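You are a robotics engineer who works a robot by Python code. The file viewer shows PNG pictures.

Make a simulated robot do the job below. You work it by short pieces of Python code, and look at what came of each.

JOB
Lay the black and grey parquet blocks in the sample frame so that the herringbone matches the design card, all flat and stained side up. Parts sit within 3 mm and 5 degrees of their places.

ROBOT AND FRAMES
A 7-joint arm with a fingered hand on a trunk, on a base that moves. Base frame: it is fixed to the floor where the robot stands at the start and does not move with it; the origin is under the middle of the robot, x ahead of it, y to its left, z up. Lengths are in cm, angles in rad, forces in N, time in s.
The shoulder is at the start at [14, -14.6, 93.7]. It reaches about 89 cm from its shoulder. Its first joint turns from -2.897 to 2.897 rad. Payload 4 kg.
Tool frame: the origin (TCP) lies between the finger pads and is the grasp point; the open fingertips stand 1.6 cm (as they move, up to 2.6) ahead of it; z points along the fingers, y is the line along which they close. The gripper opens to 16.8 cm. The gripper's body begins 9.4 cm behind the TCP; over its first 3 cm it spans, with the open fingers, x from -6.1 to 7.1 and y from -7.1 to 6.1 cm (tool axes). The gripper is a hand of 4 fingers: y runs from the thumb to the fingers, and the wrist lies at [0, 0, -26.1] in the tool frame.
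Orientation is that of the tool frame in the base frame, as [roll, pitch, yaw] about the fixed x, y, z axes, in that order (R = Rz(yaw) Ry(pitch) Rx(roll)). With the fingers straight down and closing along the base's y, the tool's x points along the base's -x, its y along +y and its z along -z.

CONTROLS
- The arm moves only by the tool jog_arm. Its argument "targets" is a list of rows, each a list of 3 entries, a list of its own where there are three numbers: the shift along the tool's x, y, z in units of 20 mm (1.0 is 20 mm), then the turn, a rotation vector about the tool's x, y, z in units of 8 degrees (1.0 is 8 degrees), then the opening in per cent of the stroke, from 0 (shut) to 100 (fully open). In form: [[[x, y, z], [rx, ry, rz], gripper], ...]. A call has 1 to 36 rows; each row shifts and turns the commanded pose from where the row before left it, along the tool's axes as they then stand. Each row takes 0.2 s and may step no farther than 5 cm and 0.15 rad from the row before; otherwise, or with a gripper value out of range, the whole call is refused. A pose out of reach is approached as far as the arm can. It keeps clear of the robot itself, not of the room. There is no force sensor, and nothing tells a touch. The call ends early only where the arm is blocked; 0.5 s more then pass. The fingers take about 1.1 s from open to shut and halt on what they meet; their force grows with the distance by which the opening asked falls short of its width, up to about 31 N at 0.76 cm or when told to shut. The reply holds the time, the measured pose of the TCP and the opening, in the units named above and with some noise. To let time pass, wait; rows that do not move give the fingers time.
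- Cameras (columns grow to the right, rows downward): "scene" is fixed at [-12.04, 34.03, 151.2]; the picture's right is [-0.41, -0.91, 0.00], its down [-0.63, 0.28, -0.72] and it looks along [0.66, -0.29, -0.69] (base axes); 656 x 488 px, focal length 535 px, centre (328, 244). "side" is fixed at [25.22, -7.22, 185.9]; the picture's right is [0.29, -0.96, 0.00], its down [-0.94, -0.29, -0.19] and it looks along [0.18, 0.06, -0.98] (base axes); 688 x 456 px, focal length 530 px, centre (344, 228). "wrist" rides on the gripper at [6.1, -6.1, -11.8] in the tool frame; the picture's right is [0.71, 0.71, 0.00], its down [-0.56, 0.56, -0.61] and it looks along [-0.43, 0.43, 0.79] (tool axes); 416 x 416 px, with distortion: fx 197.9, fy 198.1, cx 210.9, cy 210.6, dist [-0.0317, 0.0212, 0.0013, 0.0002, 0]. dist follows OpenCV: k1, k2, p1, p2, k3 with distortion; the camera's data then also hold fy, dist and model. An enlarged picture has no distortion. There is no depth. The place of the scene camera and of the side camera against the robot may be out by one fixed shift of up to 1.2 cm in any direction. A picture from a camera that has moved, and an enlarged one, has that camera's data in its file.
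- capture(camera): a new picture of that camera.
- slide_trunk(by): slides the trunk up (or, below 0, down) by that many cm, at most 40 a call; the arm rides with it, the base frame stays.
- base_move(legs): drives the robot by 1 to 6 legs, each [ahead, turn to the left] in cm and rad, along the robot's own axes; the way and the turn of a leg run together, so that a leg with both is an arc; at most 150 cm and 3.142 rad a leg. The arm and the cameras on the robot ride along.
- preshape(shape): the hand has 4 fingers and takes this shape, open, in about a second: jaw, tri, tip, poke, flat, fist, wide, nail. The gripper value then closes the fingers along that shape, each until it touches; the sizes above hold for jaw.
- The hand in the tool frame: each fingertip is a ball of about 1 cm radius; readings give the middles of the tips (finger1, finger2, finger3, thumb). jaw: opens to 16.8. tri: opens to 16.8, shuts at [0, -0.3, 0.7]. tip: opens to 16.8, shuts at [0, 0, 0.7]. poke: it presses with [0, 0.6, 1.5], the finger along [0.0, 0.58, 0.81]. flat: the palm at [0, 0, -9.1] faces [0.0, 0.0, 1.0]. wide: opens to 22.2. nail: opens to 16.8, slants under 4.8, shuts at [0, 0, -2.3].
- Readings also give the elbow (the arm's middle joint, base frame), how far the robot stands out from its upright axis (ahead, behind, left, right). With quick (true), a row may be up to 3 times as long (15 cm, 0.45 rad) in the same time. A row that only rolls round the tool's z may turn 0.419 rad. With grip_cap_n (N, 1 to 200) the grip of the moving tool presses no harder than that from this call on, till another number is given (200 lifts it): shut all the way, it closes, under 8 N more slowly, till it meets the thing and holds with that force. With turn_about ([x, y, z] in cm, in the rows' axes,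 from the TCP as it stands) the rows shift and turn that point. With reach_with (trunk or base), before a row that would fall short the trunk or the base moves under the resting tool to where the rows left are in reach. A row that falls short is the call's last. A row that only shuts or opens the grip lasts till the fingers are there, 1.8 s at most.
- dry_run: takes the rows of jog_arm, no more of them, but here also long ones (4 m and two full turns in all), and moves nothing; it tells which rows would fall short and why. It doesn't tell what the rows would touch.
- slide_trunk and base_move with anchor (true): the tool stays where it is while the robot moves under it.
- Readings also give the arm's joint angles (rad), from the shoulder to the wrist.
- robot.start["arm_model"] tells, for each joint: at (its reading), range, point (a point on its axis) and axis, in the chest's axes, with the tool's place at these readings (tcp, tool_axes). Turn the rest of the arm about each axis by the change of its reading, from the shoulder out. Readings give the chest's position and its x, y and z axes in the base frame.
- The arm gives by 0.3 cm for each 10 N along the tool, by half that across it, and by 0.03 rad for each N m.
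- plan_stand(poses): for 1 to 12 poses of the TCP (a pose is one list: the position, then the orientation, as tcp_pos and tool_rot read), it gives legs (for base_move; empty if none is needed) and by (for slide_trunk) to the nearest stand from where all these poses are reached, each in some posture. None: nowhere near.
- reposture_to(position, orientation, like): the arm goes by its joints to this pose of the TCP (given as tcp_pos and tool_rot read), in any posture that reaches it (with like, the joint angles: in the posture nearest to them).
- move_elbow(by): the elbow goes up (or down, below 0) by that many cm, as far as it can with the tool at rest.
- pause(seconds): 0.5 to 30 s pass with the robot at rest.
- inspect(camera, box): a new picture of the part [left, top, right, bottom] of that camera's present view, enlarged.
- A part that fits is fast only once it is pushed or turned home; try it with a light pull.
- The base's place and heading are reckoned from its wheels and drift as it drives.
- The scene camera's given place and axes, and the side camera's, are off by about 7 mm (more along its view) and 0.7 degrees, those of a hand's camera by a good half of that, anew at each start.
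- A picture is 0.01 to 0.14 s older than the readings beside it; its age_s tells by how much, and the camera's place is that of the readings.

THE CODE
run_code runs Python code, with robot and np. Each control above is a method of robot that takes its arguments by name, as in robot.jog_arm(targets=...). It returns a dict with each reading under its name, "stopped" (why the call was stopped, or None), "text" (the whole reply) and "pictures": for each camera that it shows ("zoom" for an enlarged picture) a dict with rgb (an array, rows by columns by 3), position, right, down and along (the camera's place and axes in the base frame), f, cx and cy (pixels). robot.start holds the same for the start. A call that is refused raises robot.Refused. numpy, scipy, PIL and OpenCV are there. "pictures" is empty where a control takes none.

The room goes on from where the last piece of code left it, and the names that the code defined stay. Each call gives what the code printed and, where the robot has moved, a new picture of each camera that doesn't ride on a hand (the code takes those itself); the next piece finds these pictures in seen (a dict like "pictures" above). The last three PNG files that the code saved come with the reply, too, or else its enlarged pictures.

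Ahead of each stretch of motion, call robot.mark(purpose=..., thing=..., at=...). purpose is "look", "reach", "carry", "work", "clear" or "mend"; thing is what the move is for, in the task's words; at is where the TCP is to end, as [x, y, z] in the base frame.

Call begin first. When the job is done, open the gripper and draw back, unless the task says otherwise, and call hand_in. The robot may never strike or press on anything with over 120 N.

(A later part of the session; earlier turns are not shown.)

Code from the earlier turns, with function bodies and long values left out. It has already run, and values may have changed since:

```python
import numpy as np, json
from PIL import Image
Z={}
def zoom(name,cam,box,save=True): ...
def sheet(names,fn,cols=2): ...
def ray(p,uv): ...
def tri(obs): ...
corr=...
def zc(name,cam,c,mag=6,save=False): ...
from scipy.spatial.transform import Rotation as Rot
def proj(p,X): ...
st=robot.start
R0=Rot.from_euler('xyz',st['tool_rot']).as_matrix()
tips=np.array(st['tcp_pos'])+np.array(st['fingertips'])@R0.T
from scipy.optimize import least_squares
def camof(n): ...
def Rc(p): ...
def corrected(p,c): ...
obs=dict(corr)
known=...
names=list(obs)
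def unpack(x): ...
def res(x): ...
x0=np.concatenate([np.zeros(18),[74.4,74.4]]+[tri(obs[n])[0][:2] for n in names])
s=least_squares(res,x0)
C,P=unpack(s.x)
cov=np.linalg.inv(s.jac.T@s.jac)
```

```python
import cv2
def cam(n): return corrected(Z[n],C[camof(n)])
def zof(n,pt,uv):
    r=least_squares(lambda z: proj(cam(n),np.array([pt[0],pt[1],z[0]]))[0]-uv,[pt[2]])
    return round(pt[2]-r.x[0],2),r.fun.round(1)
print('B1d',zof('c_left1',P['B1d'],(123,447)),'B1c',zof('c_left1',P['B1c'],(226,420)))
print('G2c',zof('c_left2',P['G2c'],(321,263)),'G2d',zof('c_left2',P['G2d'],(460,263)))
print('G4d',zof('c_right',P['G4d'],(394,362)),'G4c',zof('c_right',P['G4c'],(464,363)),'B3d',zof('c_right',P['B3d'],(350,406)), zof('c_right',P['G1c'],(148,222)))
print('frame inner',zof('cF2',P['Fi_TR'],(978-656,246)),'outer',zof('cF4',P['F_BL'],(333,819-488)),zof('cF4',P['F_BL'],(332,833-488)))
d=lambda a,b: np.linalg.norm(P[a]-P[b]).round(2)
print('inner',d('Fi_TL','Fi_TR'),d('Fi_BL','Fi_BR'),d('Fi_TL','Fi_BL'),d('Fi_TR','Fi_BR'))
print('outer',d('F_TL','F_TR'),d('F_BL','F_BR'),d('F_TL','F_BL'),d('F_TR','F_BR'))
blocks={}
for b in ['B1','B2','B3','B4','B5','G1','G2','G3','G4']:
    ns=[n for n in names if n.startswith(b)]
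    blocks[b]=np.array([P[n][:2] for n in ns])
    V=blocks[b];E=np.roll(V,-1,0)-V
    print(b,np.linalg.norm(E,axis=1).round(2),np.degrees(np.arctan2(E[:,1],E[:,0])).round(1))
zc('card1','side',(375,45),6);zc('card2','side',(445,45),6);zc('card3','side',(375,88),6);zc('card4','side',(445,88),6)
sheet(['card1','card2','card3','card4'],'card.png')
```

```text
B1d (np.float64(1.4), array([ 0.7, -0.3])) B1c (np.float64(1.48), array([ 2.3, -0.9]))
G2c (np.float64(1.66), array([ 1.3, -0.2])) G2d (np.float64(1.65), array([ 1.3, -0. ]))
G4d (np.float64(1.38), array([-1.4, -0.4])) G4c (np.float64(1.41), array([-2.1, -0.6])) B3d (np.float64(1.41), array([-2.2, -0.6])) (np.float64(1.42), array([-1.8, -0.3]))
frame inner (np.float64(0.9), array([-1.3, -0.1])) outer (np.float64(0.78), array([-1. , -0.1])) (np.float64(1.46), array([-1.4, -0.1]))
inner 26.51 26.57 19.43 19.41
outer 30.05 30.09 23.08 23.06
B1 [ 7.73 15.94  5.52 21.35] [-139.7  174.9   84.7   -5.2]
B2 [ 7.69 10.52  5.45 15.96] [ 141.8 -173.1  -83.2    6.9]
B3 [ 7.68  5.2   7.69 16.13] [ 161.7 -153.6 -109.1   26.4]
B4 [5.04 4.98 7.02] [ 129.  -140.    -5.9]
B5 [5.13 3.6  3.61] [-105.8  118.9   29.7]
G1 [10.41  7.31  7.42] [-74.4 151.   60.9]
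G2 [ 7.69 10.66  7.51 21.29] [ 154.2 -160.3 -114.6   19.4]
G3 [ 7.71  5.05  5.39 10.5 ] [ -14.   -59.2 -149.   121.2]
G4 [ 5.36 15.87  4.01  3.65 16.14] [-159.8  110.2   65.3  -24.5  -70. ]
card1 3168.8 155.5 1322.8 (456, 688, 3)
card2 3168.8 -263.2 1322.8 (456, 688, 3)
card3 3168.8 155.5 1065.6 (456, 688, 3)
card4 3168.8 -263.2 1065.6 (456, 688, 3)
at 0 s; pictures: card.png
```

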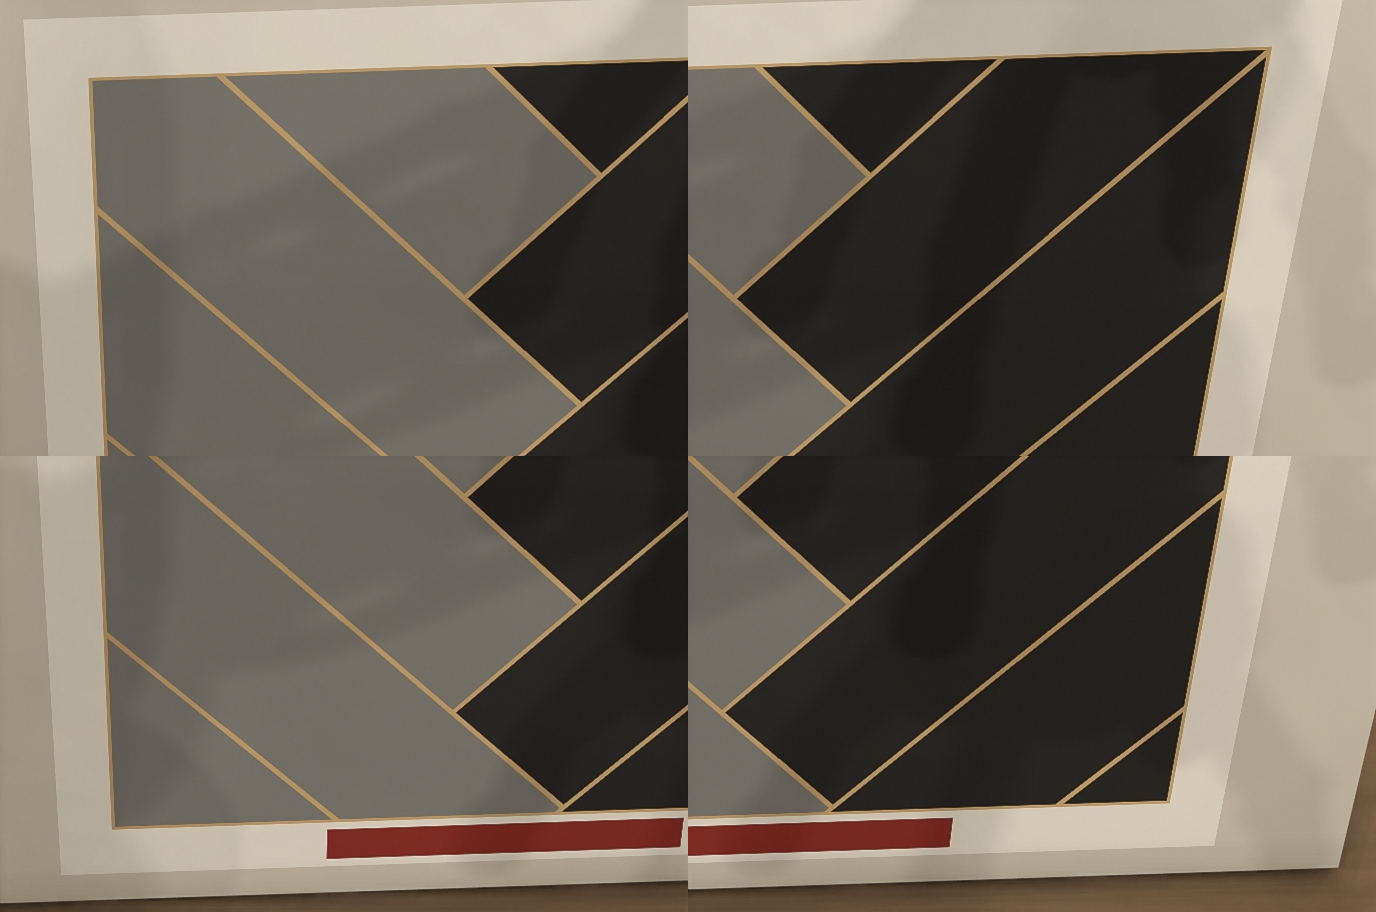

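```python
def norm(n,uv): p=Z[n];return [(uv[0]-p['cx'])/p['f'],(uv[1]-p['cy'])/p['f']]
W_,H_=26.54,19.42
src=np.array([norm('card1',(88.5,78)),norm('card2',(1271.5-688,46.5)),norm('card4',(1170-688,803-456)),norm('card3',(112,829.5-456))],np.float32)
dst=np.array([[-W_/2,H_/2],[W_/2,H_/2],[W_/2,-H_/2],[-W_/2,-H_/2]],np.float32)
Hm=cv2.getPerspectiveTransform(src,dst)
def card(n,uv):
    v=Hm@np.array(norm(n,uv)+[1]);return v[:2]/v[2]
pts={'a':('card1',(220,74.5)),'b':('card1',(488,66)),'c':('card1',(601,176)),'d':('card1',(466,298)),'e':('card1',(582,404)),'f':('card3',(454,712-456)),'g':('card3',(563,807-456)),'h':('card3',(337,820-456)),'i':('card3',(106,634-456)),'j':('card1',(96,209)),'k':('card2',(1003-688,58)),'l':('card2',(1224-688,294)),'m':('card4',(1185-688,708-456)),'n':('card4',(1059-688,805-456))}
for k,(n,uv) in pts.items():
    q=card(n,uv);print(k,q.round(2),'u=(x+y)/s2',round((q[0]+q[1])/2**.5,2),'v=(y-x)/s2',round((q[1]-q[0])/2**.5,2))
# rectified picture
p=Z['card_side'];S=40
K=np.array([[p['f'],0,p['cx']],[0,p['f'],p['cy']],[0,0,1]])
M=np.array([[S,0,S*16],[0,-S,S*12.5],[0,0,1]])@Hm@np.linalg.inv(K)
Image.fromarray(cv2.warpPerspective(p['rgb'],M,(32*S,25*S),flags=cv2.INTER_CUBIC)).save('rect.png')
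# true card size
for a,b in [((80,69),(199,205)),((602,51),(432,103)),((545,369),(498,297)),((93,384),(288,417))]:
    o=[ray(cam('card_side'),a),ray(cam('card_scene'),b)]
    A=sum(np.eye(3)-np.outer(d_,d_) for _,d_ in o);bb=sum((np.eye(3)-np.outer(d_,d_))@o_ for o_,d_ in o)
    print(np.linalg.solve(A,bb).round(2))
```

```text
a [-9.45  9.68] u=(x+y)/s2 0.16 v=(y-x)/s2 13.52
b [-1.65  9.66] u=(x+y)/s2 5.66 v=(y-x)/s2 8.0
c [1.92 6.11] u=(x+y)/s2 5.67 v=(y-x)/s2 2.96
d [-1.93  2.23] u=(x+y)/s2 0.21 v=(y-x)/s2 2.94
e [ 1.94 -1.63] u=(x+y)/s2 0.22 v=(y-x)/s2 -2.52
f [-1.95 -5.53] u=(x+y)/s2 -5.29 v=(y-x)/s2 -2.54
g [ 1.89 -9.41] u=(x+y)/s2 -5.32 v=(y-x)/s2 -7.99
h [-5.69 -9.63] u=(x+y)/s2 -10.84 v=(y-x)/s2 -2.78
i [-13.2   -2.18] u=(x+y)/s2 -10.87 v=(y-x)/s2 7.79
j [-13.21   5.6 ] u=(x+y)/s2 -5.38 v=(y-x)/s2 13.3
k [5.49 9.64] u=(x+y)/s2 10.7 v=(y-x)/s2 2.94
l [13.19  1.79] u=(x+y)/s2 10.6 v=(y-x)/s2 -8.06
m [13.19 -5.98] u=(x+y)/s2 5.1 v=(y-x)/s2 -13.56
n [ 9.53 -9.64] u=(x+y)/s2 -0.08 v=(y-x)/s2 -13.56
[79.54 12.34 94.92]
[ 88.7  -14.71  94.95]
[ 78.86 -18.15  76.7 ]
[69.59  8.98 76.8 ]
at 0 s; pictures: rect.png
```

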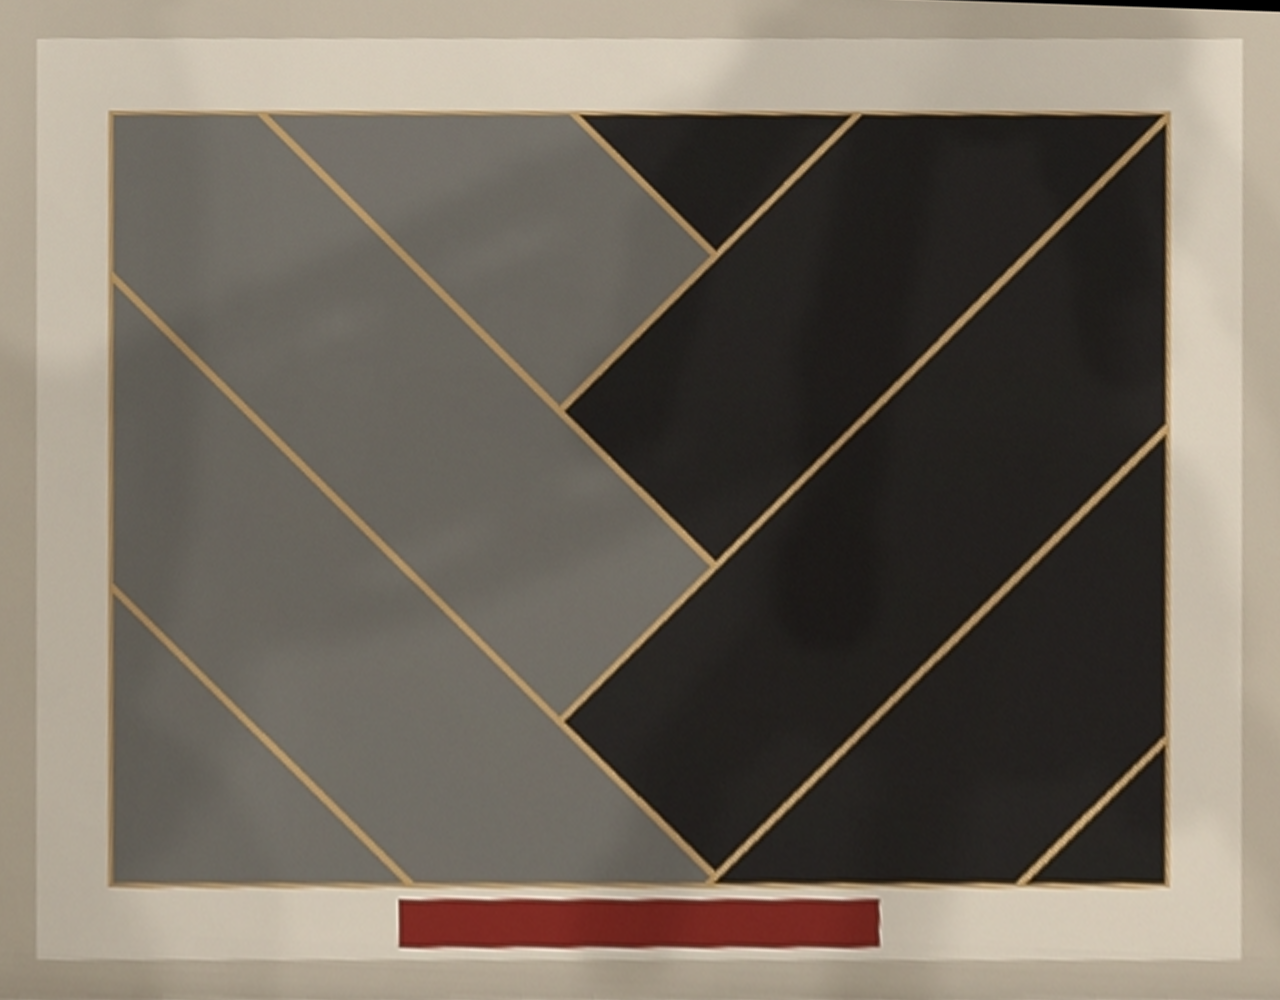

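```python
zc('sG4','side',(592,216),6);zc('sB3','side',(504,186),6);zc('sG2a','side',(240,190),6);zc('sG2b','side',(240,237),6)
def crop(n,box,k=4,gain=1.0):
    im=Image.fromarray(np.clip(Z[n]['rgb'].astype(float)*gain,0,255).astype(np.uint8)).crop(box)
    return im.resize((im.width*k,im.height*k),Image.BICUBIC)
sheet(['sG4','sB3','sG2a','sG2b'],'blk.png')
crop('sG4',(40,130,300,340),4,1.4).save('e1.png')
crop('sF1',(170,100,400,260),5,1.3).save('e2.png')
```

```text
sG4 3168.8 -1136.7 299.8 (456, 688, 3)
sB3 3168.8 -610.2 479.3 (456, 688, 3)
sG2a 3168.8 969.2 455.3 (456, 688, 3)
sG2b 3168.8 969.2 174.2 (456, 688, 3)
at 0 s; pictures: blk.png, e1.png, e2.png
```

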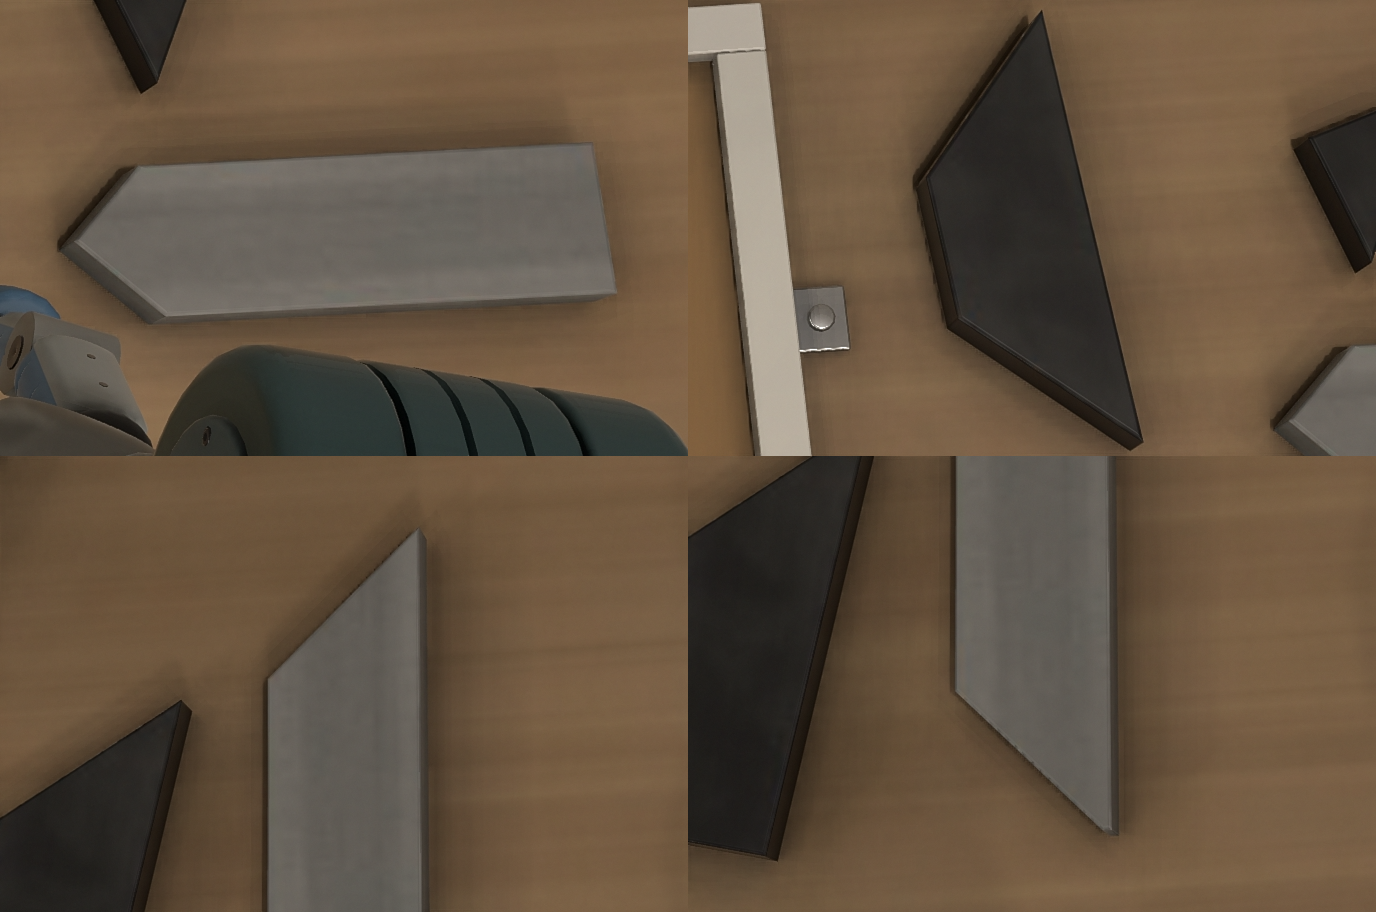

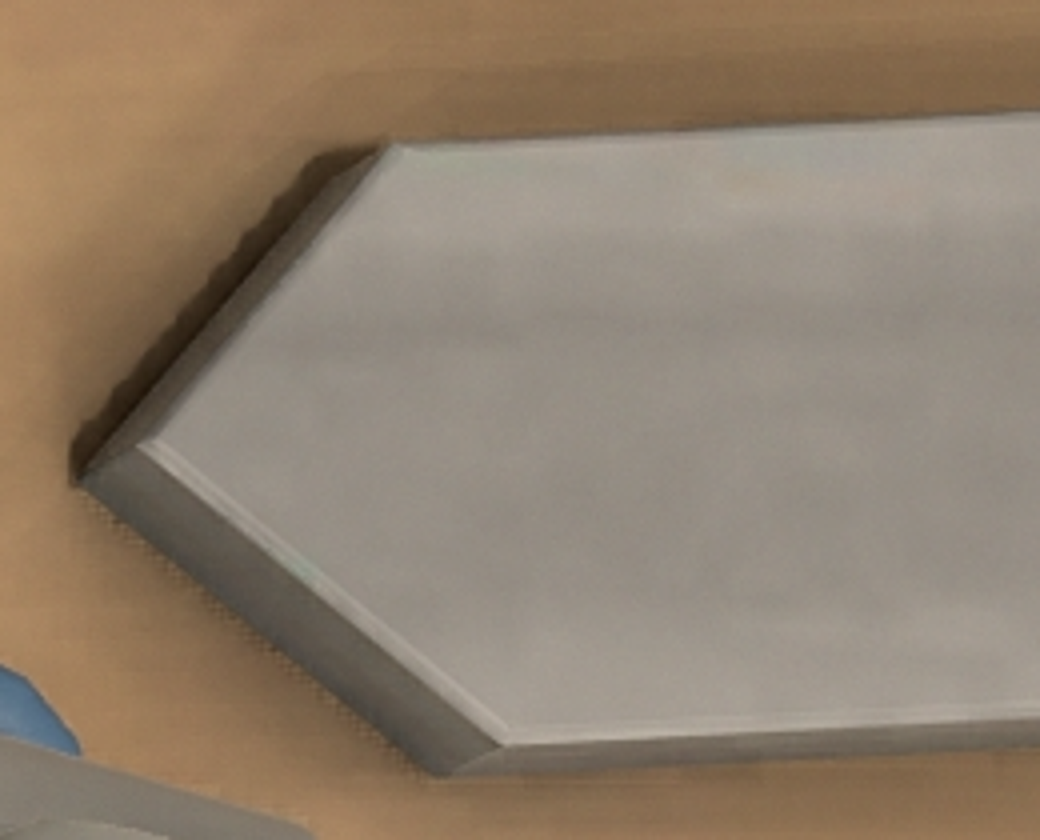

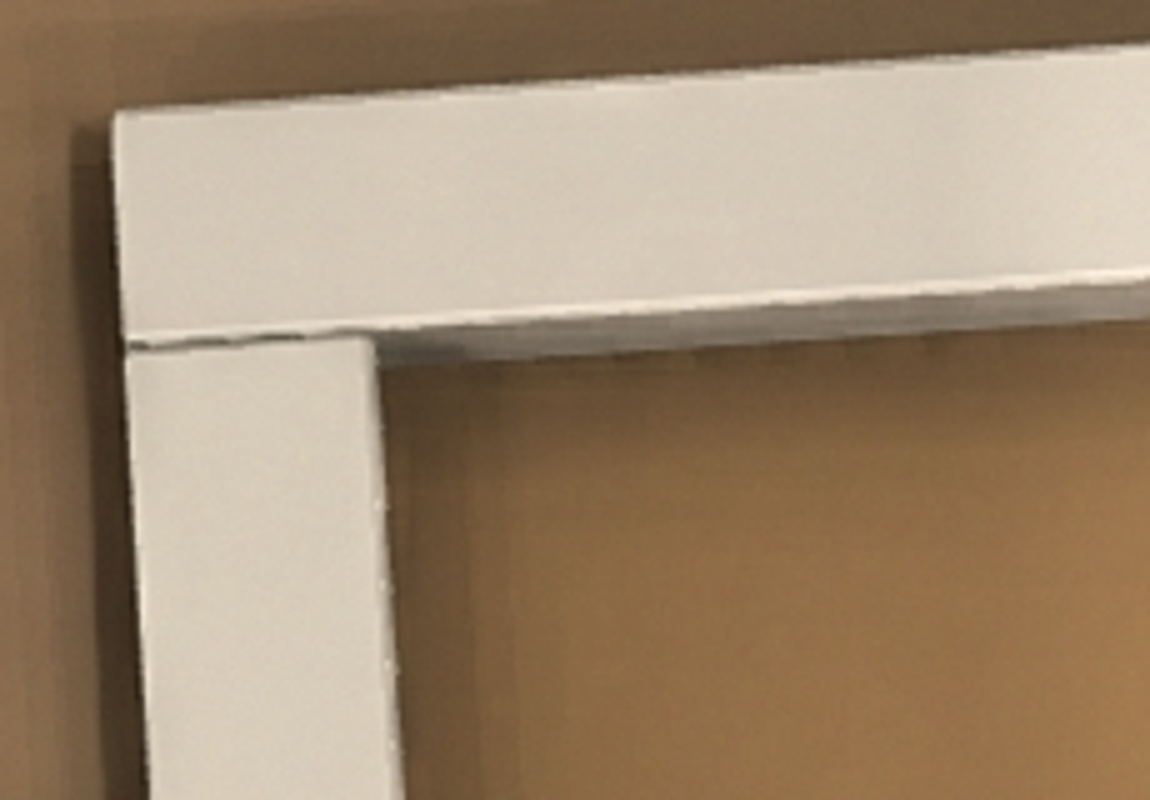

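```python
Z['side0']=robot.start['pictures']['side'];Z['c0']=robot.start['pictures']['scene']
def onz(p,uv,z):
    o,d=ray(p,uv);return o+d*(z-o[2])/d[2]
zt=73.65
for uv in [(130,42),(625,10),(672,268),(125,302)]: print(onz(cam('side0'),uv,zt).round(1))
am=robot.start['arm_model']
AT=np.array(am['at']);RG=np.array(am['range']);PT=np.array(am['point']);AX=np.array(am['axis']);AX=AX/np.linalg.norm(AX,axis=1)[:,None]
T0=np.array(am['tcp']);TA=np.array(am['tool_axes']).T
def fk(q,full=False):
    R=np.eye(3);t=np.zeros(3);pts=[];axs=[]
    for i in range(7):
        p=R@PT[i]+t;a=R@AX[i];pts.append(p);axs.append(a)
        Ri=Rot.from_rotvec(a*(q[i]-AT[i])).as_matrix()
        R=Ri@R;t=Ri@(t-p)+p
    if full: return R@T0+t,R@TA,np.array(pts),np.array(axs)
    return R@T0+t,R@TA
def down(yaw):  # tool y (thumb->fingers) points along heading yaw+90deg ; yaw=0 is the start pose
    return Rot.from_euler('z',yaw).as_matrix()@np.diag([-1,1,-1.])
def ik(p,R,q0,it=100):
    q=q0.copy()
    for k in range(it):
        pp,RR,pts,axs=fk(q,True)
        e=np.r_[(p-pp)/30,Rot.from_matrix(R@RR.T).as_rotvec()]
        if np.linalg.norm(e)<1e-4: break
        J=np.r_[np.cross(axs,pp-pts).T/30,axs.T]
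        dq=J.T@np.linalg.solve(J@J.T+1e-3*np.eye(6),e)
        dq*=min(1,0.3/np.abs(dq).max());q=np.clip(q+dq,RG[:,0]+.02,RG[:,1]-.02)
    return q,np.linalg.norm(e)
def centroid(V):
    x,y=V.T;x1,y1=np.roll(x,-1),np.roll(y,-1);c=x*y1-x1*y
    return np.array([((x+x1)*c).sum(),((y+y1)*c).sum()])/(3*c.sum())
for b in blocks: print(b,centroid(blocks[b]).round(1),np.linalg.norm(centroid(blocks[b])-[6,0]).round(1))
for zc_ in (101.5,95,90,85,80):
  for r in np.arange(60,80,1.):
    q,e=ik(np.array([6+r,0,75.5-zc_]),down(0),AT)
    if e>1e-3: print(zc_,r-1,ql.round(2));break
    ql=q
def pose(p,yaw): return list(map(float,p))+list(map(float,Rot.from_matrix(down(yaw)).as_euler('xyz')))
L=[pose([*centroid(blocks[b]),76],0) for b in ['B1','B2','G2','G3']]
Rr=[pose([*centroid(blocks[b]),76],0) for b in ['B3','B4','B5','G1','G4']]
Fr=[pose([*P[n][:2],77],0) for n in ['Fi_TL','Fi_TR','Fi_BL','Fi_BR']]
for S_ in (L+Fr,Rr+Fr,L+Rr):
    print(robot.plan_stand(poses=S_)['text'])
```

```text
[73.5 60.4 73.6]
[114.1 -46.9  73.6]
[ 57.9 -68.   73.6]
[17.6 39.3 73.6]
B1 [56.5 41.9] 65.6
B2 [35.4 30.7] 42.6
B3 [ 64.3 -29.9] 65.5
B4 [ 70.4 -40.9] 76.2
B5 [ 86.5 -45.4] 92.5
G1 [ 81.4 -33.8] 82.7
G2 [42.6 22. ] 42.7
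G3 [66.8 26.1] 66.2
G4 [ 63.5 -49.6] 76.0
Traceback (most recent call last):
  File "code14", line 37, in <module>
    if e>1e-3: print(zc_,r-1,ql.round(2));break
                             ^^
NameError: name 'ql' is not defined
at 0 s; pictures: none, as the robot has not moved
```

```python
rng=np.random.default_rng(0)
for zc_ in (101.5,95,90,85,80):
  ql=AT.copy();best=None
  for r in np.arange(40,80,1.):
    q,e=ik(np.array([6+r,0,75.5-zc_]),down(0),ql,200)
    if e>1e-3: break
    ql=q;best=r
  print(zc_,best,ql.round(2))
def pose(p,yaw): return list(map(float,p))+list(map(float,Rot.from_matrix(down(yaw)).as_euler('xyz')))
L=[pose([*centroid(blocks[b]),76],0) for b in ['B1','B2','G2','G3']]
Rr=[pose([*centroid(blocks[b]),76],0) for b in ['B3','B4','B5','G1','G4']]
Fr=[pose([*P[n][:2],77],0) for n in ['Fi_TL','Fi_TR','Fi_BL','Fi_BR']]
for S_ in (L+Fr,Rr+Fr,L+Rr):
    print(robot.plan_stand(poses=S_)['text'])
```

```text
101.5 None [ 1.07 -0.31 -0.04  1.61 -0.9   1.57 -1.43]
95 71.0 [ 0.17 -0.18  1.32  0.25 -0.28  1.57 -1.28]
90 70.0 [ 0.17 -0.19  1.13  0.44 -0.23  1.57 -1.32]
85 69.0 [ 0.07 -0.09  1.01  0.48 -0.    1.65 -1.55]
80 67.0 [ 0.21 -0.28  0.98  0.37  0.    1.8  -1.5 ]
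legs: [[0.0, 0.785], [10.61, 0.0], [0.0, 0.262]]
by: 0.0
legs: [[0.0, -0.464], [33.54, 0.0], [0.0, 0.464]]
by: -20.0
legs: [[0.0, -0.785], [42.43, 0.0], [0.0, 2.356]]
by: 0.0
at 0 s; pictures: scene, side
```

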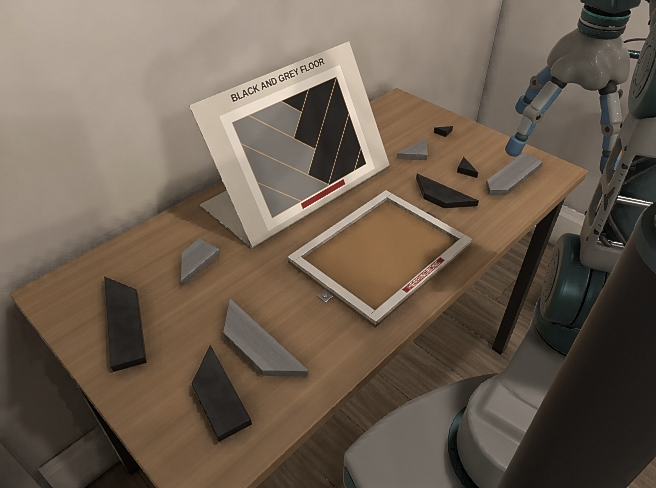

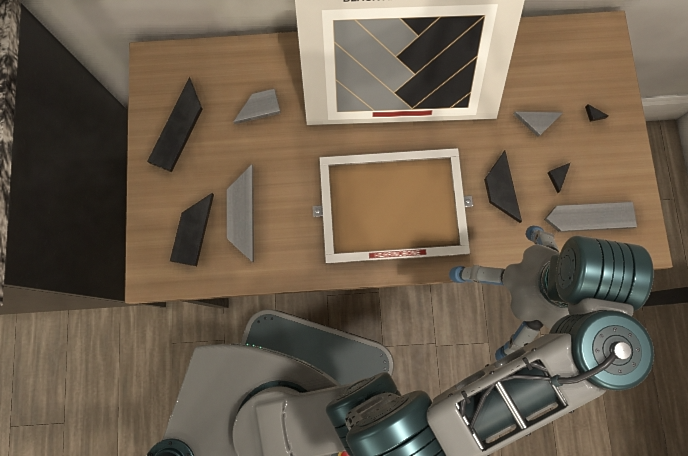

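```python
zoom('s_body','side',[130,270,420,456])
zoom('c_body','scene',[320,200,656,488]);
w=robot.capture(camera='wrist')['pictures']['wrist']
zoom('w_body','wrist',[230,0,416,220]);
```

```text
s_body 1256.6 507.7 -84.9 (456, 688, 3)
c_body 906.6 100.2 74.6 (488, 656, 3)
w_body 370.1 14.4 398.3 (416, 416, 3)
at 0 s; pictures: s_body.png, c_body.png, w_body.png
```

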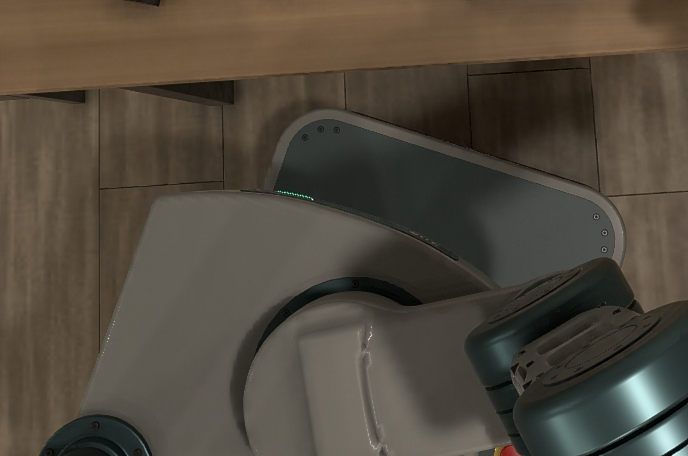

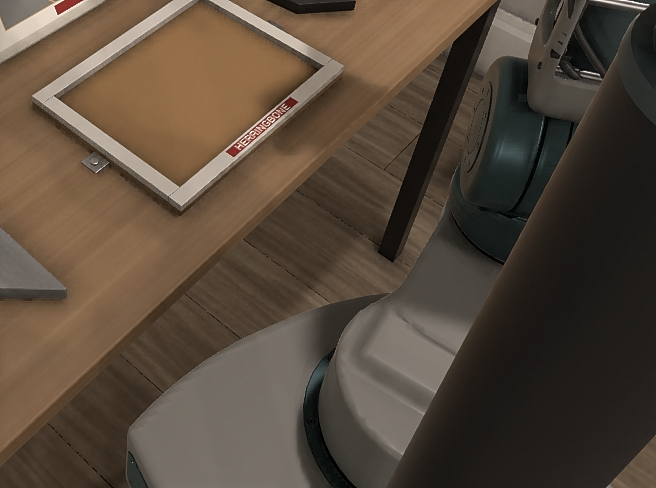

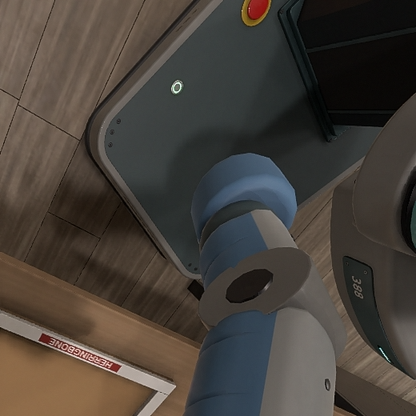

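```python
def tric(obs):
    o=[ray(cam(n),uv) for n,uv in obs]
    A=sum(np.eye(3)-np.outer(d_,d_) for _,d_ in o);bb=sum((np.eye(3)-np.outer(d_,d_))@o_ for o_,d_ in o)
    x=np.linalg.solve(A,bb);return x.round(2),[round(np.linalg.norm(np.cross(x-o_,d_)),2) for o_,d_ in o]
x,r=tric([('s_body',(157,197)),('c_body',(128,428))]);print(x,r)
for uv in [(157,197),(200,191),(250,191),(300,199),(350,212),(400,232),(450,258),(490,287),(85,410)]:
    print(onz(cam('s_body'),uv,x[2]).round(1))
print('base screw',tric([('s_body',(605,233)),('w_body',(111,132))]))
for uv in [(330,109),(285,135),(600,190),(626,235)]: print(onz(cam('s_body'),uv,22).round(1))
print('leg',onz(cam('c_body'),(385,259),0).round(1),onz(cam('s_body'),(233,104),0).round(1))
```

```text
[14.6  18.97 84.7 ] [np.float64(0.05), np.float64(0.05)]
[14.6 18.9 84.7]
[16.  15.9 84.7]
[17.1 12.1 84.7]
[17.7  8.2 84.7]
[17.9  4.1 84.7]
[17.6 -0.  84.7]
[16.9 -4.3 84.7]
[15.8 -7.9 84.7]
[-1.8 18.7 84.7]
base screw (array([ 20.33, -19.82,  23.62]), [np.float64(0.05), np.float64(0.05)])
[24.7 18.1 22. ]
[19.9 22.5 22. ]
[ 25.1 -17.9  22. ]
[ 20.8 -22.5  22. ]
leg [ 59.3 -61.5   0. ] [21.1 35.4  0. ]
at 0 s; pictures: none, as the robot has not moved
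```

```python
from scipy.ndimage import map_coordinates, gaussian_filter1d
def edge_pts(n,p,A,B,k=5,step=12,trim=0.08,mode='rgb',img=None,half=5):
    """subpixel edge points near projected segment A-B (3D) in picture n (camera p)"""
    a,b=proj(p,np.array([A,B]));L=np.linalg.norm(b-a)
    if L<8 or L>20000: return np.zeros((0,2))
    t=(b-a)/L;nn=np.array([-t[1],t[0]])
    im=Z[n]['rgb'].astype(float) if img is None else img
    Hh,Ww=im.shape[:2];out=[]
    ss=np.arange(-k,k+.01,.25);al=np.arange(-half,half+1)
    for s_ in np.arange(max(L*trim,half+2),min(L*(1-trim),L-half-2)+1e-6,step):
        c=a+t*s_
        if not(k+half<c[0]<Ww-k-half and k+half<c[1]<Hh-k-half): continue
        G=c[None,None]+ss[:,None,None]*nn+al[None,:,None]*t-0.5
        pr=np.stack([map_coordinates(im[...,ch],[G[...,1],G[...,0]],order=1).mean(1) for ch in range(3)],-1)
        if mode=='chroma': f=(pr[:,0]-pr[:,2])[:,None]
        else: f=pr
        g=np.linalg.norm(gaussian_filter1d(f,3,axis=0,order=1,mode='nearest'),axis=1)*4
        i=g.argmax()
        if i<2 or i>len(ss)-3 or g[i]<2: continue
        d_=(g[i-1]-g[i+1])/(2*(g[i-1]-2*g[i]+g[i+1]))
        out.append(c+nn*(ss[i]+.25*d_))
    return np.array(out).reshape(-1,2)
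# card lines: centre of the tan lines
def card_line(a,b):
    out=[]
    for n in ['card1','card2','card3','card4']:
        p=Z[n];K=np.array([[p['f'],0,p['cx']],[0,p['f'],p['cy']],[0,0,1]]);Mi=K@np.linalg.inv(Hm)
        im=p['rgb'].astype(float);ch=im[...,0]-im[...,2]
        a_,b_=np.array(a),np.array(b);t=(b_-a_)/np.linalg.norm(b_-a_);nn=np.array([-t[1],t[0]])
        for s_ in np.arange(.8,np.linalg.norm(b_-a_)-.8,.3):
            ss=np.arange(-.3,.301,.01);Q=a_+t*s_+ss[:,None]*nn
            v=np.c_[Q,np.ones(len(Q))]@Mi.T;v=v[:,:2]/v[:,2:]-0.5
            if v.min()<2 or v[:,0].max()>685 or v[:,1].max()>453: continue
            pr=map_coordinates(ch,[v[:,1],v[:,0]],order=1);w_=np.clip(pr-0.6*pr.max(),0,None)
            out.append(a_+t*s_+nn*(w_@ss)/w_.sum())
    return np.array(out)
s2=2**.5
cp={k:card(*v) for k,v in pts.items()};cp['TR']=np.array([W_/2,H_/2])
for a,b,ax in [('i','h',0),('j','g',0),('a','e',0),('b','c',0),('k','d',1),('TR','f',1),('l','g',1),('m','n',1)]:
    Q=card_line(cp[a],cp[b]);uv=np.c_[(Q[:,0]+Q[:,1])/s2,(Q[:,1]-Q[:,0])/s2]
    print(a,b,'uv'[ax],uv[:,ax].mean().round(3),'slope',np.polyfit(uv[:,1-ax],uv[:,ax],1)[0].round(4))
for a,b,ax in [((-13.2,9.66),(13.2,9.66),1),((-13.2,-9.66),(13.2,-9.66),1),((-13.22,-9.6),(-13.22,9.6),0),((13.22,-9.6),(13.22,9.6),0)]:
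    Q=card_line(a,b);print('xy'[ax],np.median(Q[:,ax]).round(3))
Fc=np.mean([P[n][:2] for n in ['Fi_TL','Fi_TR','Fi_BL','Fi_BR']],0)
ex=P['Fi_TR'][:2]-P['Fi_TL'][:2]+P['Fi_BR'][:2]-P['Fi_BL'][:2];Fth=np.arctan2(ex[1],ex[0]);print(Fc,np.degrees(Fth))
def R2(a): return np.array([[np.cos(a),-np.sin(a)],[np.sin(a),np.cos(a)]])
def toF(p): p=np.array(p,float);q=p.copy();q[...,:2]=(p[...,:2]-Fc)@R2(Fth);return q
print('card BL',toF(tric([('side0',(305.5,124.5)),('c0',(251.5,246.5))])[0]),'BR',toF(tric([('side0',(497.5,118.5)),('c0',(389.5,165))])[0]))
for uv in [(104,167),(460,25)]: print(toF(onz(cam('card_scene'),uv,101)))
print('foot',toF(onz(cam('card_scene'),(128,388),73.8)))
for uv in [(130,42),(625,10),(672,268),(125,302)]: print(toF(onz(cam('side0'),uv,zt)).round(1))
for b in blocks: print(b,toF(centroid(blocks[b])).round(1),toF(blocks[b]).round(1).tolist())
```

```text
i h u -10.862 slope -0.0027
j g u -5.354 slope -0.0027
a e u 0.15 slope -0.0012
b c u 5.657 slope -0.0011
k d v 2.96 slope -0.0021
TR f v -2.539 slope -0.0028
l g v -8.047 slope -0.0031
m n v -13.546 slope -0.0051
y 9.665
y -9.668
x -13.221
x 13.217
[53.70679418 -8.5269154 ] -69.2424728002594
card BL [-17.81336769  19.60938204  74.35      ] BR [24.75995512 18.42385076 73.77      ]
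[-17.9869783   33.23512692 101.        ]
[ 23.33574964  31.71223595 101.        ]
foot [-17.06011474  38.65177052  73.8       ]
[-57.4  42.9  73.6]
[57.3 42.9 73.6]
[ 57.2 -17.1  73.6]
[-57.6 -16.8  73.6]
B1 [-46.1  20.5] [[-43.3, 32.4], [-40.7, 25.1], [-47.6, 10.8], [-52.6, 13.2]]
B2 [-43.2  -3.2] [[-38.5, 5.2], [-45.1, 1.2], [-47.6, -9.0], [-42.3, -10.3]]
B3 [23.7  2.3] [[25.2, 10.5], [20.3, 4.6], [20.8, -0.6], [26.7, -5.5]]
B4 [36.2  4.1] [[38.8, 6.7], [34.0, 5.1], [35.7, 0.4]]
B5 [46.1 17.6] [[44.6, 19.8], [48.7, 16.8], [45.1, 16.3]]
G1 [33.5 17. ] [[28.4, 19.2], [38.8, 18.2], [33.2, 13.5]]
G2 [-32.5   0.4] [[-29.8, 11.0], [-35.4, 5.7], [-35.6, -4.9], [-30.3, -10.3]]
G3 [-27.8  24.6] [[-33.7, 21.0], [-29.3, 27.4], [-24.3, 28.2], [-23.3, 22.9]]
G4 [41.9 -5.4] [[50.6, -2.8], [50.6, -8.2], [34.7, -8.0], [31.9, -5.1], [34.5, -2.6]]
at 0 s; pictures: none, as the robot has not moved
```

```python
U=np.array([1,1])/s2;Vv=np.array([-1,1])/s2
us=[-10.858,-5.353,0.152,5.657];vs=[-13.549,-8.045,-2.541,2.963]
Lw,Rw,Tw,Bw=((-1,0),W_/2),((1,0),W_/2),((0,1),H_/2),((0,-1),H_/2)
HP={'G1':[Lw,Bw,(U,us[0])],
'G2':[Lw,(-U,-us[0]),Bw,(U,us[1])],
'G4':[Lw,(-U,-us[1]),(-Vv,-vs[2]),(U,us[2]),Tw],
'G3':[(-U,-us[2]),(-Vv,-vs[3]),(U,us[3]),Tw],
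'B4':[(-U,-us[3]),(-Vv,-vs[3]),Tw],
'B2':[(-U,-us[2]),(-Vv,-vs[2]),Tw,(Vv,vs[3])],
'B1':[(-U,-us[1]),(-Vv,-vs[1]),Rw,(Vv,vs[2])],
'B3':[Bw,(-Vv,-vs[0]),Rw,(Vv,vs[1])],
'B5':[Bw,Rw,(Vv,vs[0])]}
HP={b:(np.array([h[0] for h in v],float),np.array([h[1] for h in v],float)) for b,v in HP.items()}
def poly(N,D):  # vertex i = start of edge i (ccw)
    return np.array([np.linalg.solve(N[[i-1,i]],D[[i-1,i]]) for i in range(len(D))])
CEN={b:centroid(poly(*HP[b])) for b in HP}
def shape(b,off=0.04): N,D=HP[b];return poly(N,D-off)-CEN[b]
def fitpose(S,V):
    best=None
    x,y=V.T
    if (x*np.roll(y,-1)-np.roll(x,-1)*y).sum()<0: V=V[::-1]
    for k in range(len(V)):
        Q=np.roll(V,k,0);a=S-S.mean(0);q=Q-Q.mean(0)
        th=np.arctan2((a[:,0]*q[:,1]-a[:,1]*q[:,0]).sum(),(a*q).sum());t=Q.mean(0)-R2(th)@S.mean(0)
        e=np.abs(S@R2(th).T+t-Q).max()
        if best is None or e<best[0]: best=(e,np.r_[t,th])
    return best
POSE={}
for b in HP:
    e,POSE[b]=fitpose(shape(b),blocks[b]);print(b,round(e,2),POSE[b][:2].round(2),'turn to place',round((np.degrees(Fth-POSE[b][2])+180)%360-180,1),CEN[b].round(2))
# more 6x pictures
for b in HP:
    Vw=shape(b)@R2(POSE[b][2]).T+POSE[b][:2]
    for cn,base in (('side','side0'),('scene','c0')):
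        uv=proj(cam(base),np.c_[Vw,np.full(len(Vw),74.6)]);ext=uv.max(0)-uv.min(0)+14
        W2,H2=(688,456) if cn=='side' else (656,488)
        zc(('s' if cn=='side' else 'c')+'k'+b,cn,(uv.max(0)+uv.min(0))/2,min(6,W2/ext[0],H2/ext[1]))
sheet(['ck'+b for b in HP],'ck.png',3)
```

```text
G1 0.09 [ 81.44 -33.8 ] turn to place -40.0 [-10.73  -7.17]
G2 0.18 [42.53 21.97] turn to place 46.2 [-7.29 -3.73]
G4 0.07 [ 63.55 -49.62] turn to place -44.3 [-6.21  2.54]
G3 0.02 [66.83 26.13] turn to place -55.3 [-3.16  6.82]
B4 0.04 [ 70.35 -40.89] turn to place 116.4 [1.9  8.51]
B2 0.02 [35.43 30.75] turn to place -31.1 [4.89 4.92]
B1 0.05 [56.54 41.88] turn to place -19.1 [ 6.57 -0.73]
B3 0.09 [ 64.27 -29.88] turn to place 129.4 [ 9.09 -5.53]
B5 0.05 [ 86.55 -45.42] turn to place 81.5 [12.   -8.44]
skG1 3168.8 -819.6 850.2 (456, 688, 3)
ckG1 3220.2 -180.6 818.8 (488, 656, 3)
skG2 2143.6 764.9 284.7 (456, 688, 3)
ckG2 3000.0 672.8 -274.6 (488, 656, 3)
skG4 3168.8 -1130.7 293.8 (456, 688, 3)
ckG4 3220.2 -794.4 668.3 (488, 656, 3)
skG3 3168.8 867.5 957.9 (456, 688, 3)
ckG3 3220.2 1095.3 138.7 (488, 656, 3)
skB4 3168.8 -945.3 527.1 (456, 688, 3)
ckB4 3220.2 -511.6 710.4 (488, 656, 3)
skB2 2776.2 1143.3 220.1 (456, 688, 3)
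ckB2 2454.6 816.6 -439.5 (488, 656, 3)
skB1 2249.5 1061.7 667.6 (456, 688, 3)
ckB1 2486.8 1269.1 -125.5 (488, 656, 3)
skB3 2803.2 -497.5 450.3 (456, 688, 3)
ckB3 3220.2 -391.2 572.0 (488, 656, 3)
skB5 3168.8 -1172.6 916.0 (456, 688, 3)
ckB5 3220.2 -367.1 927.1 (488, 656, 3)
at 0 s; pictures: ck.png
```

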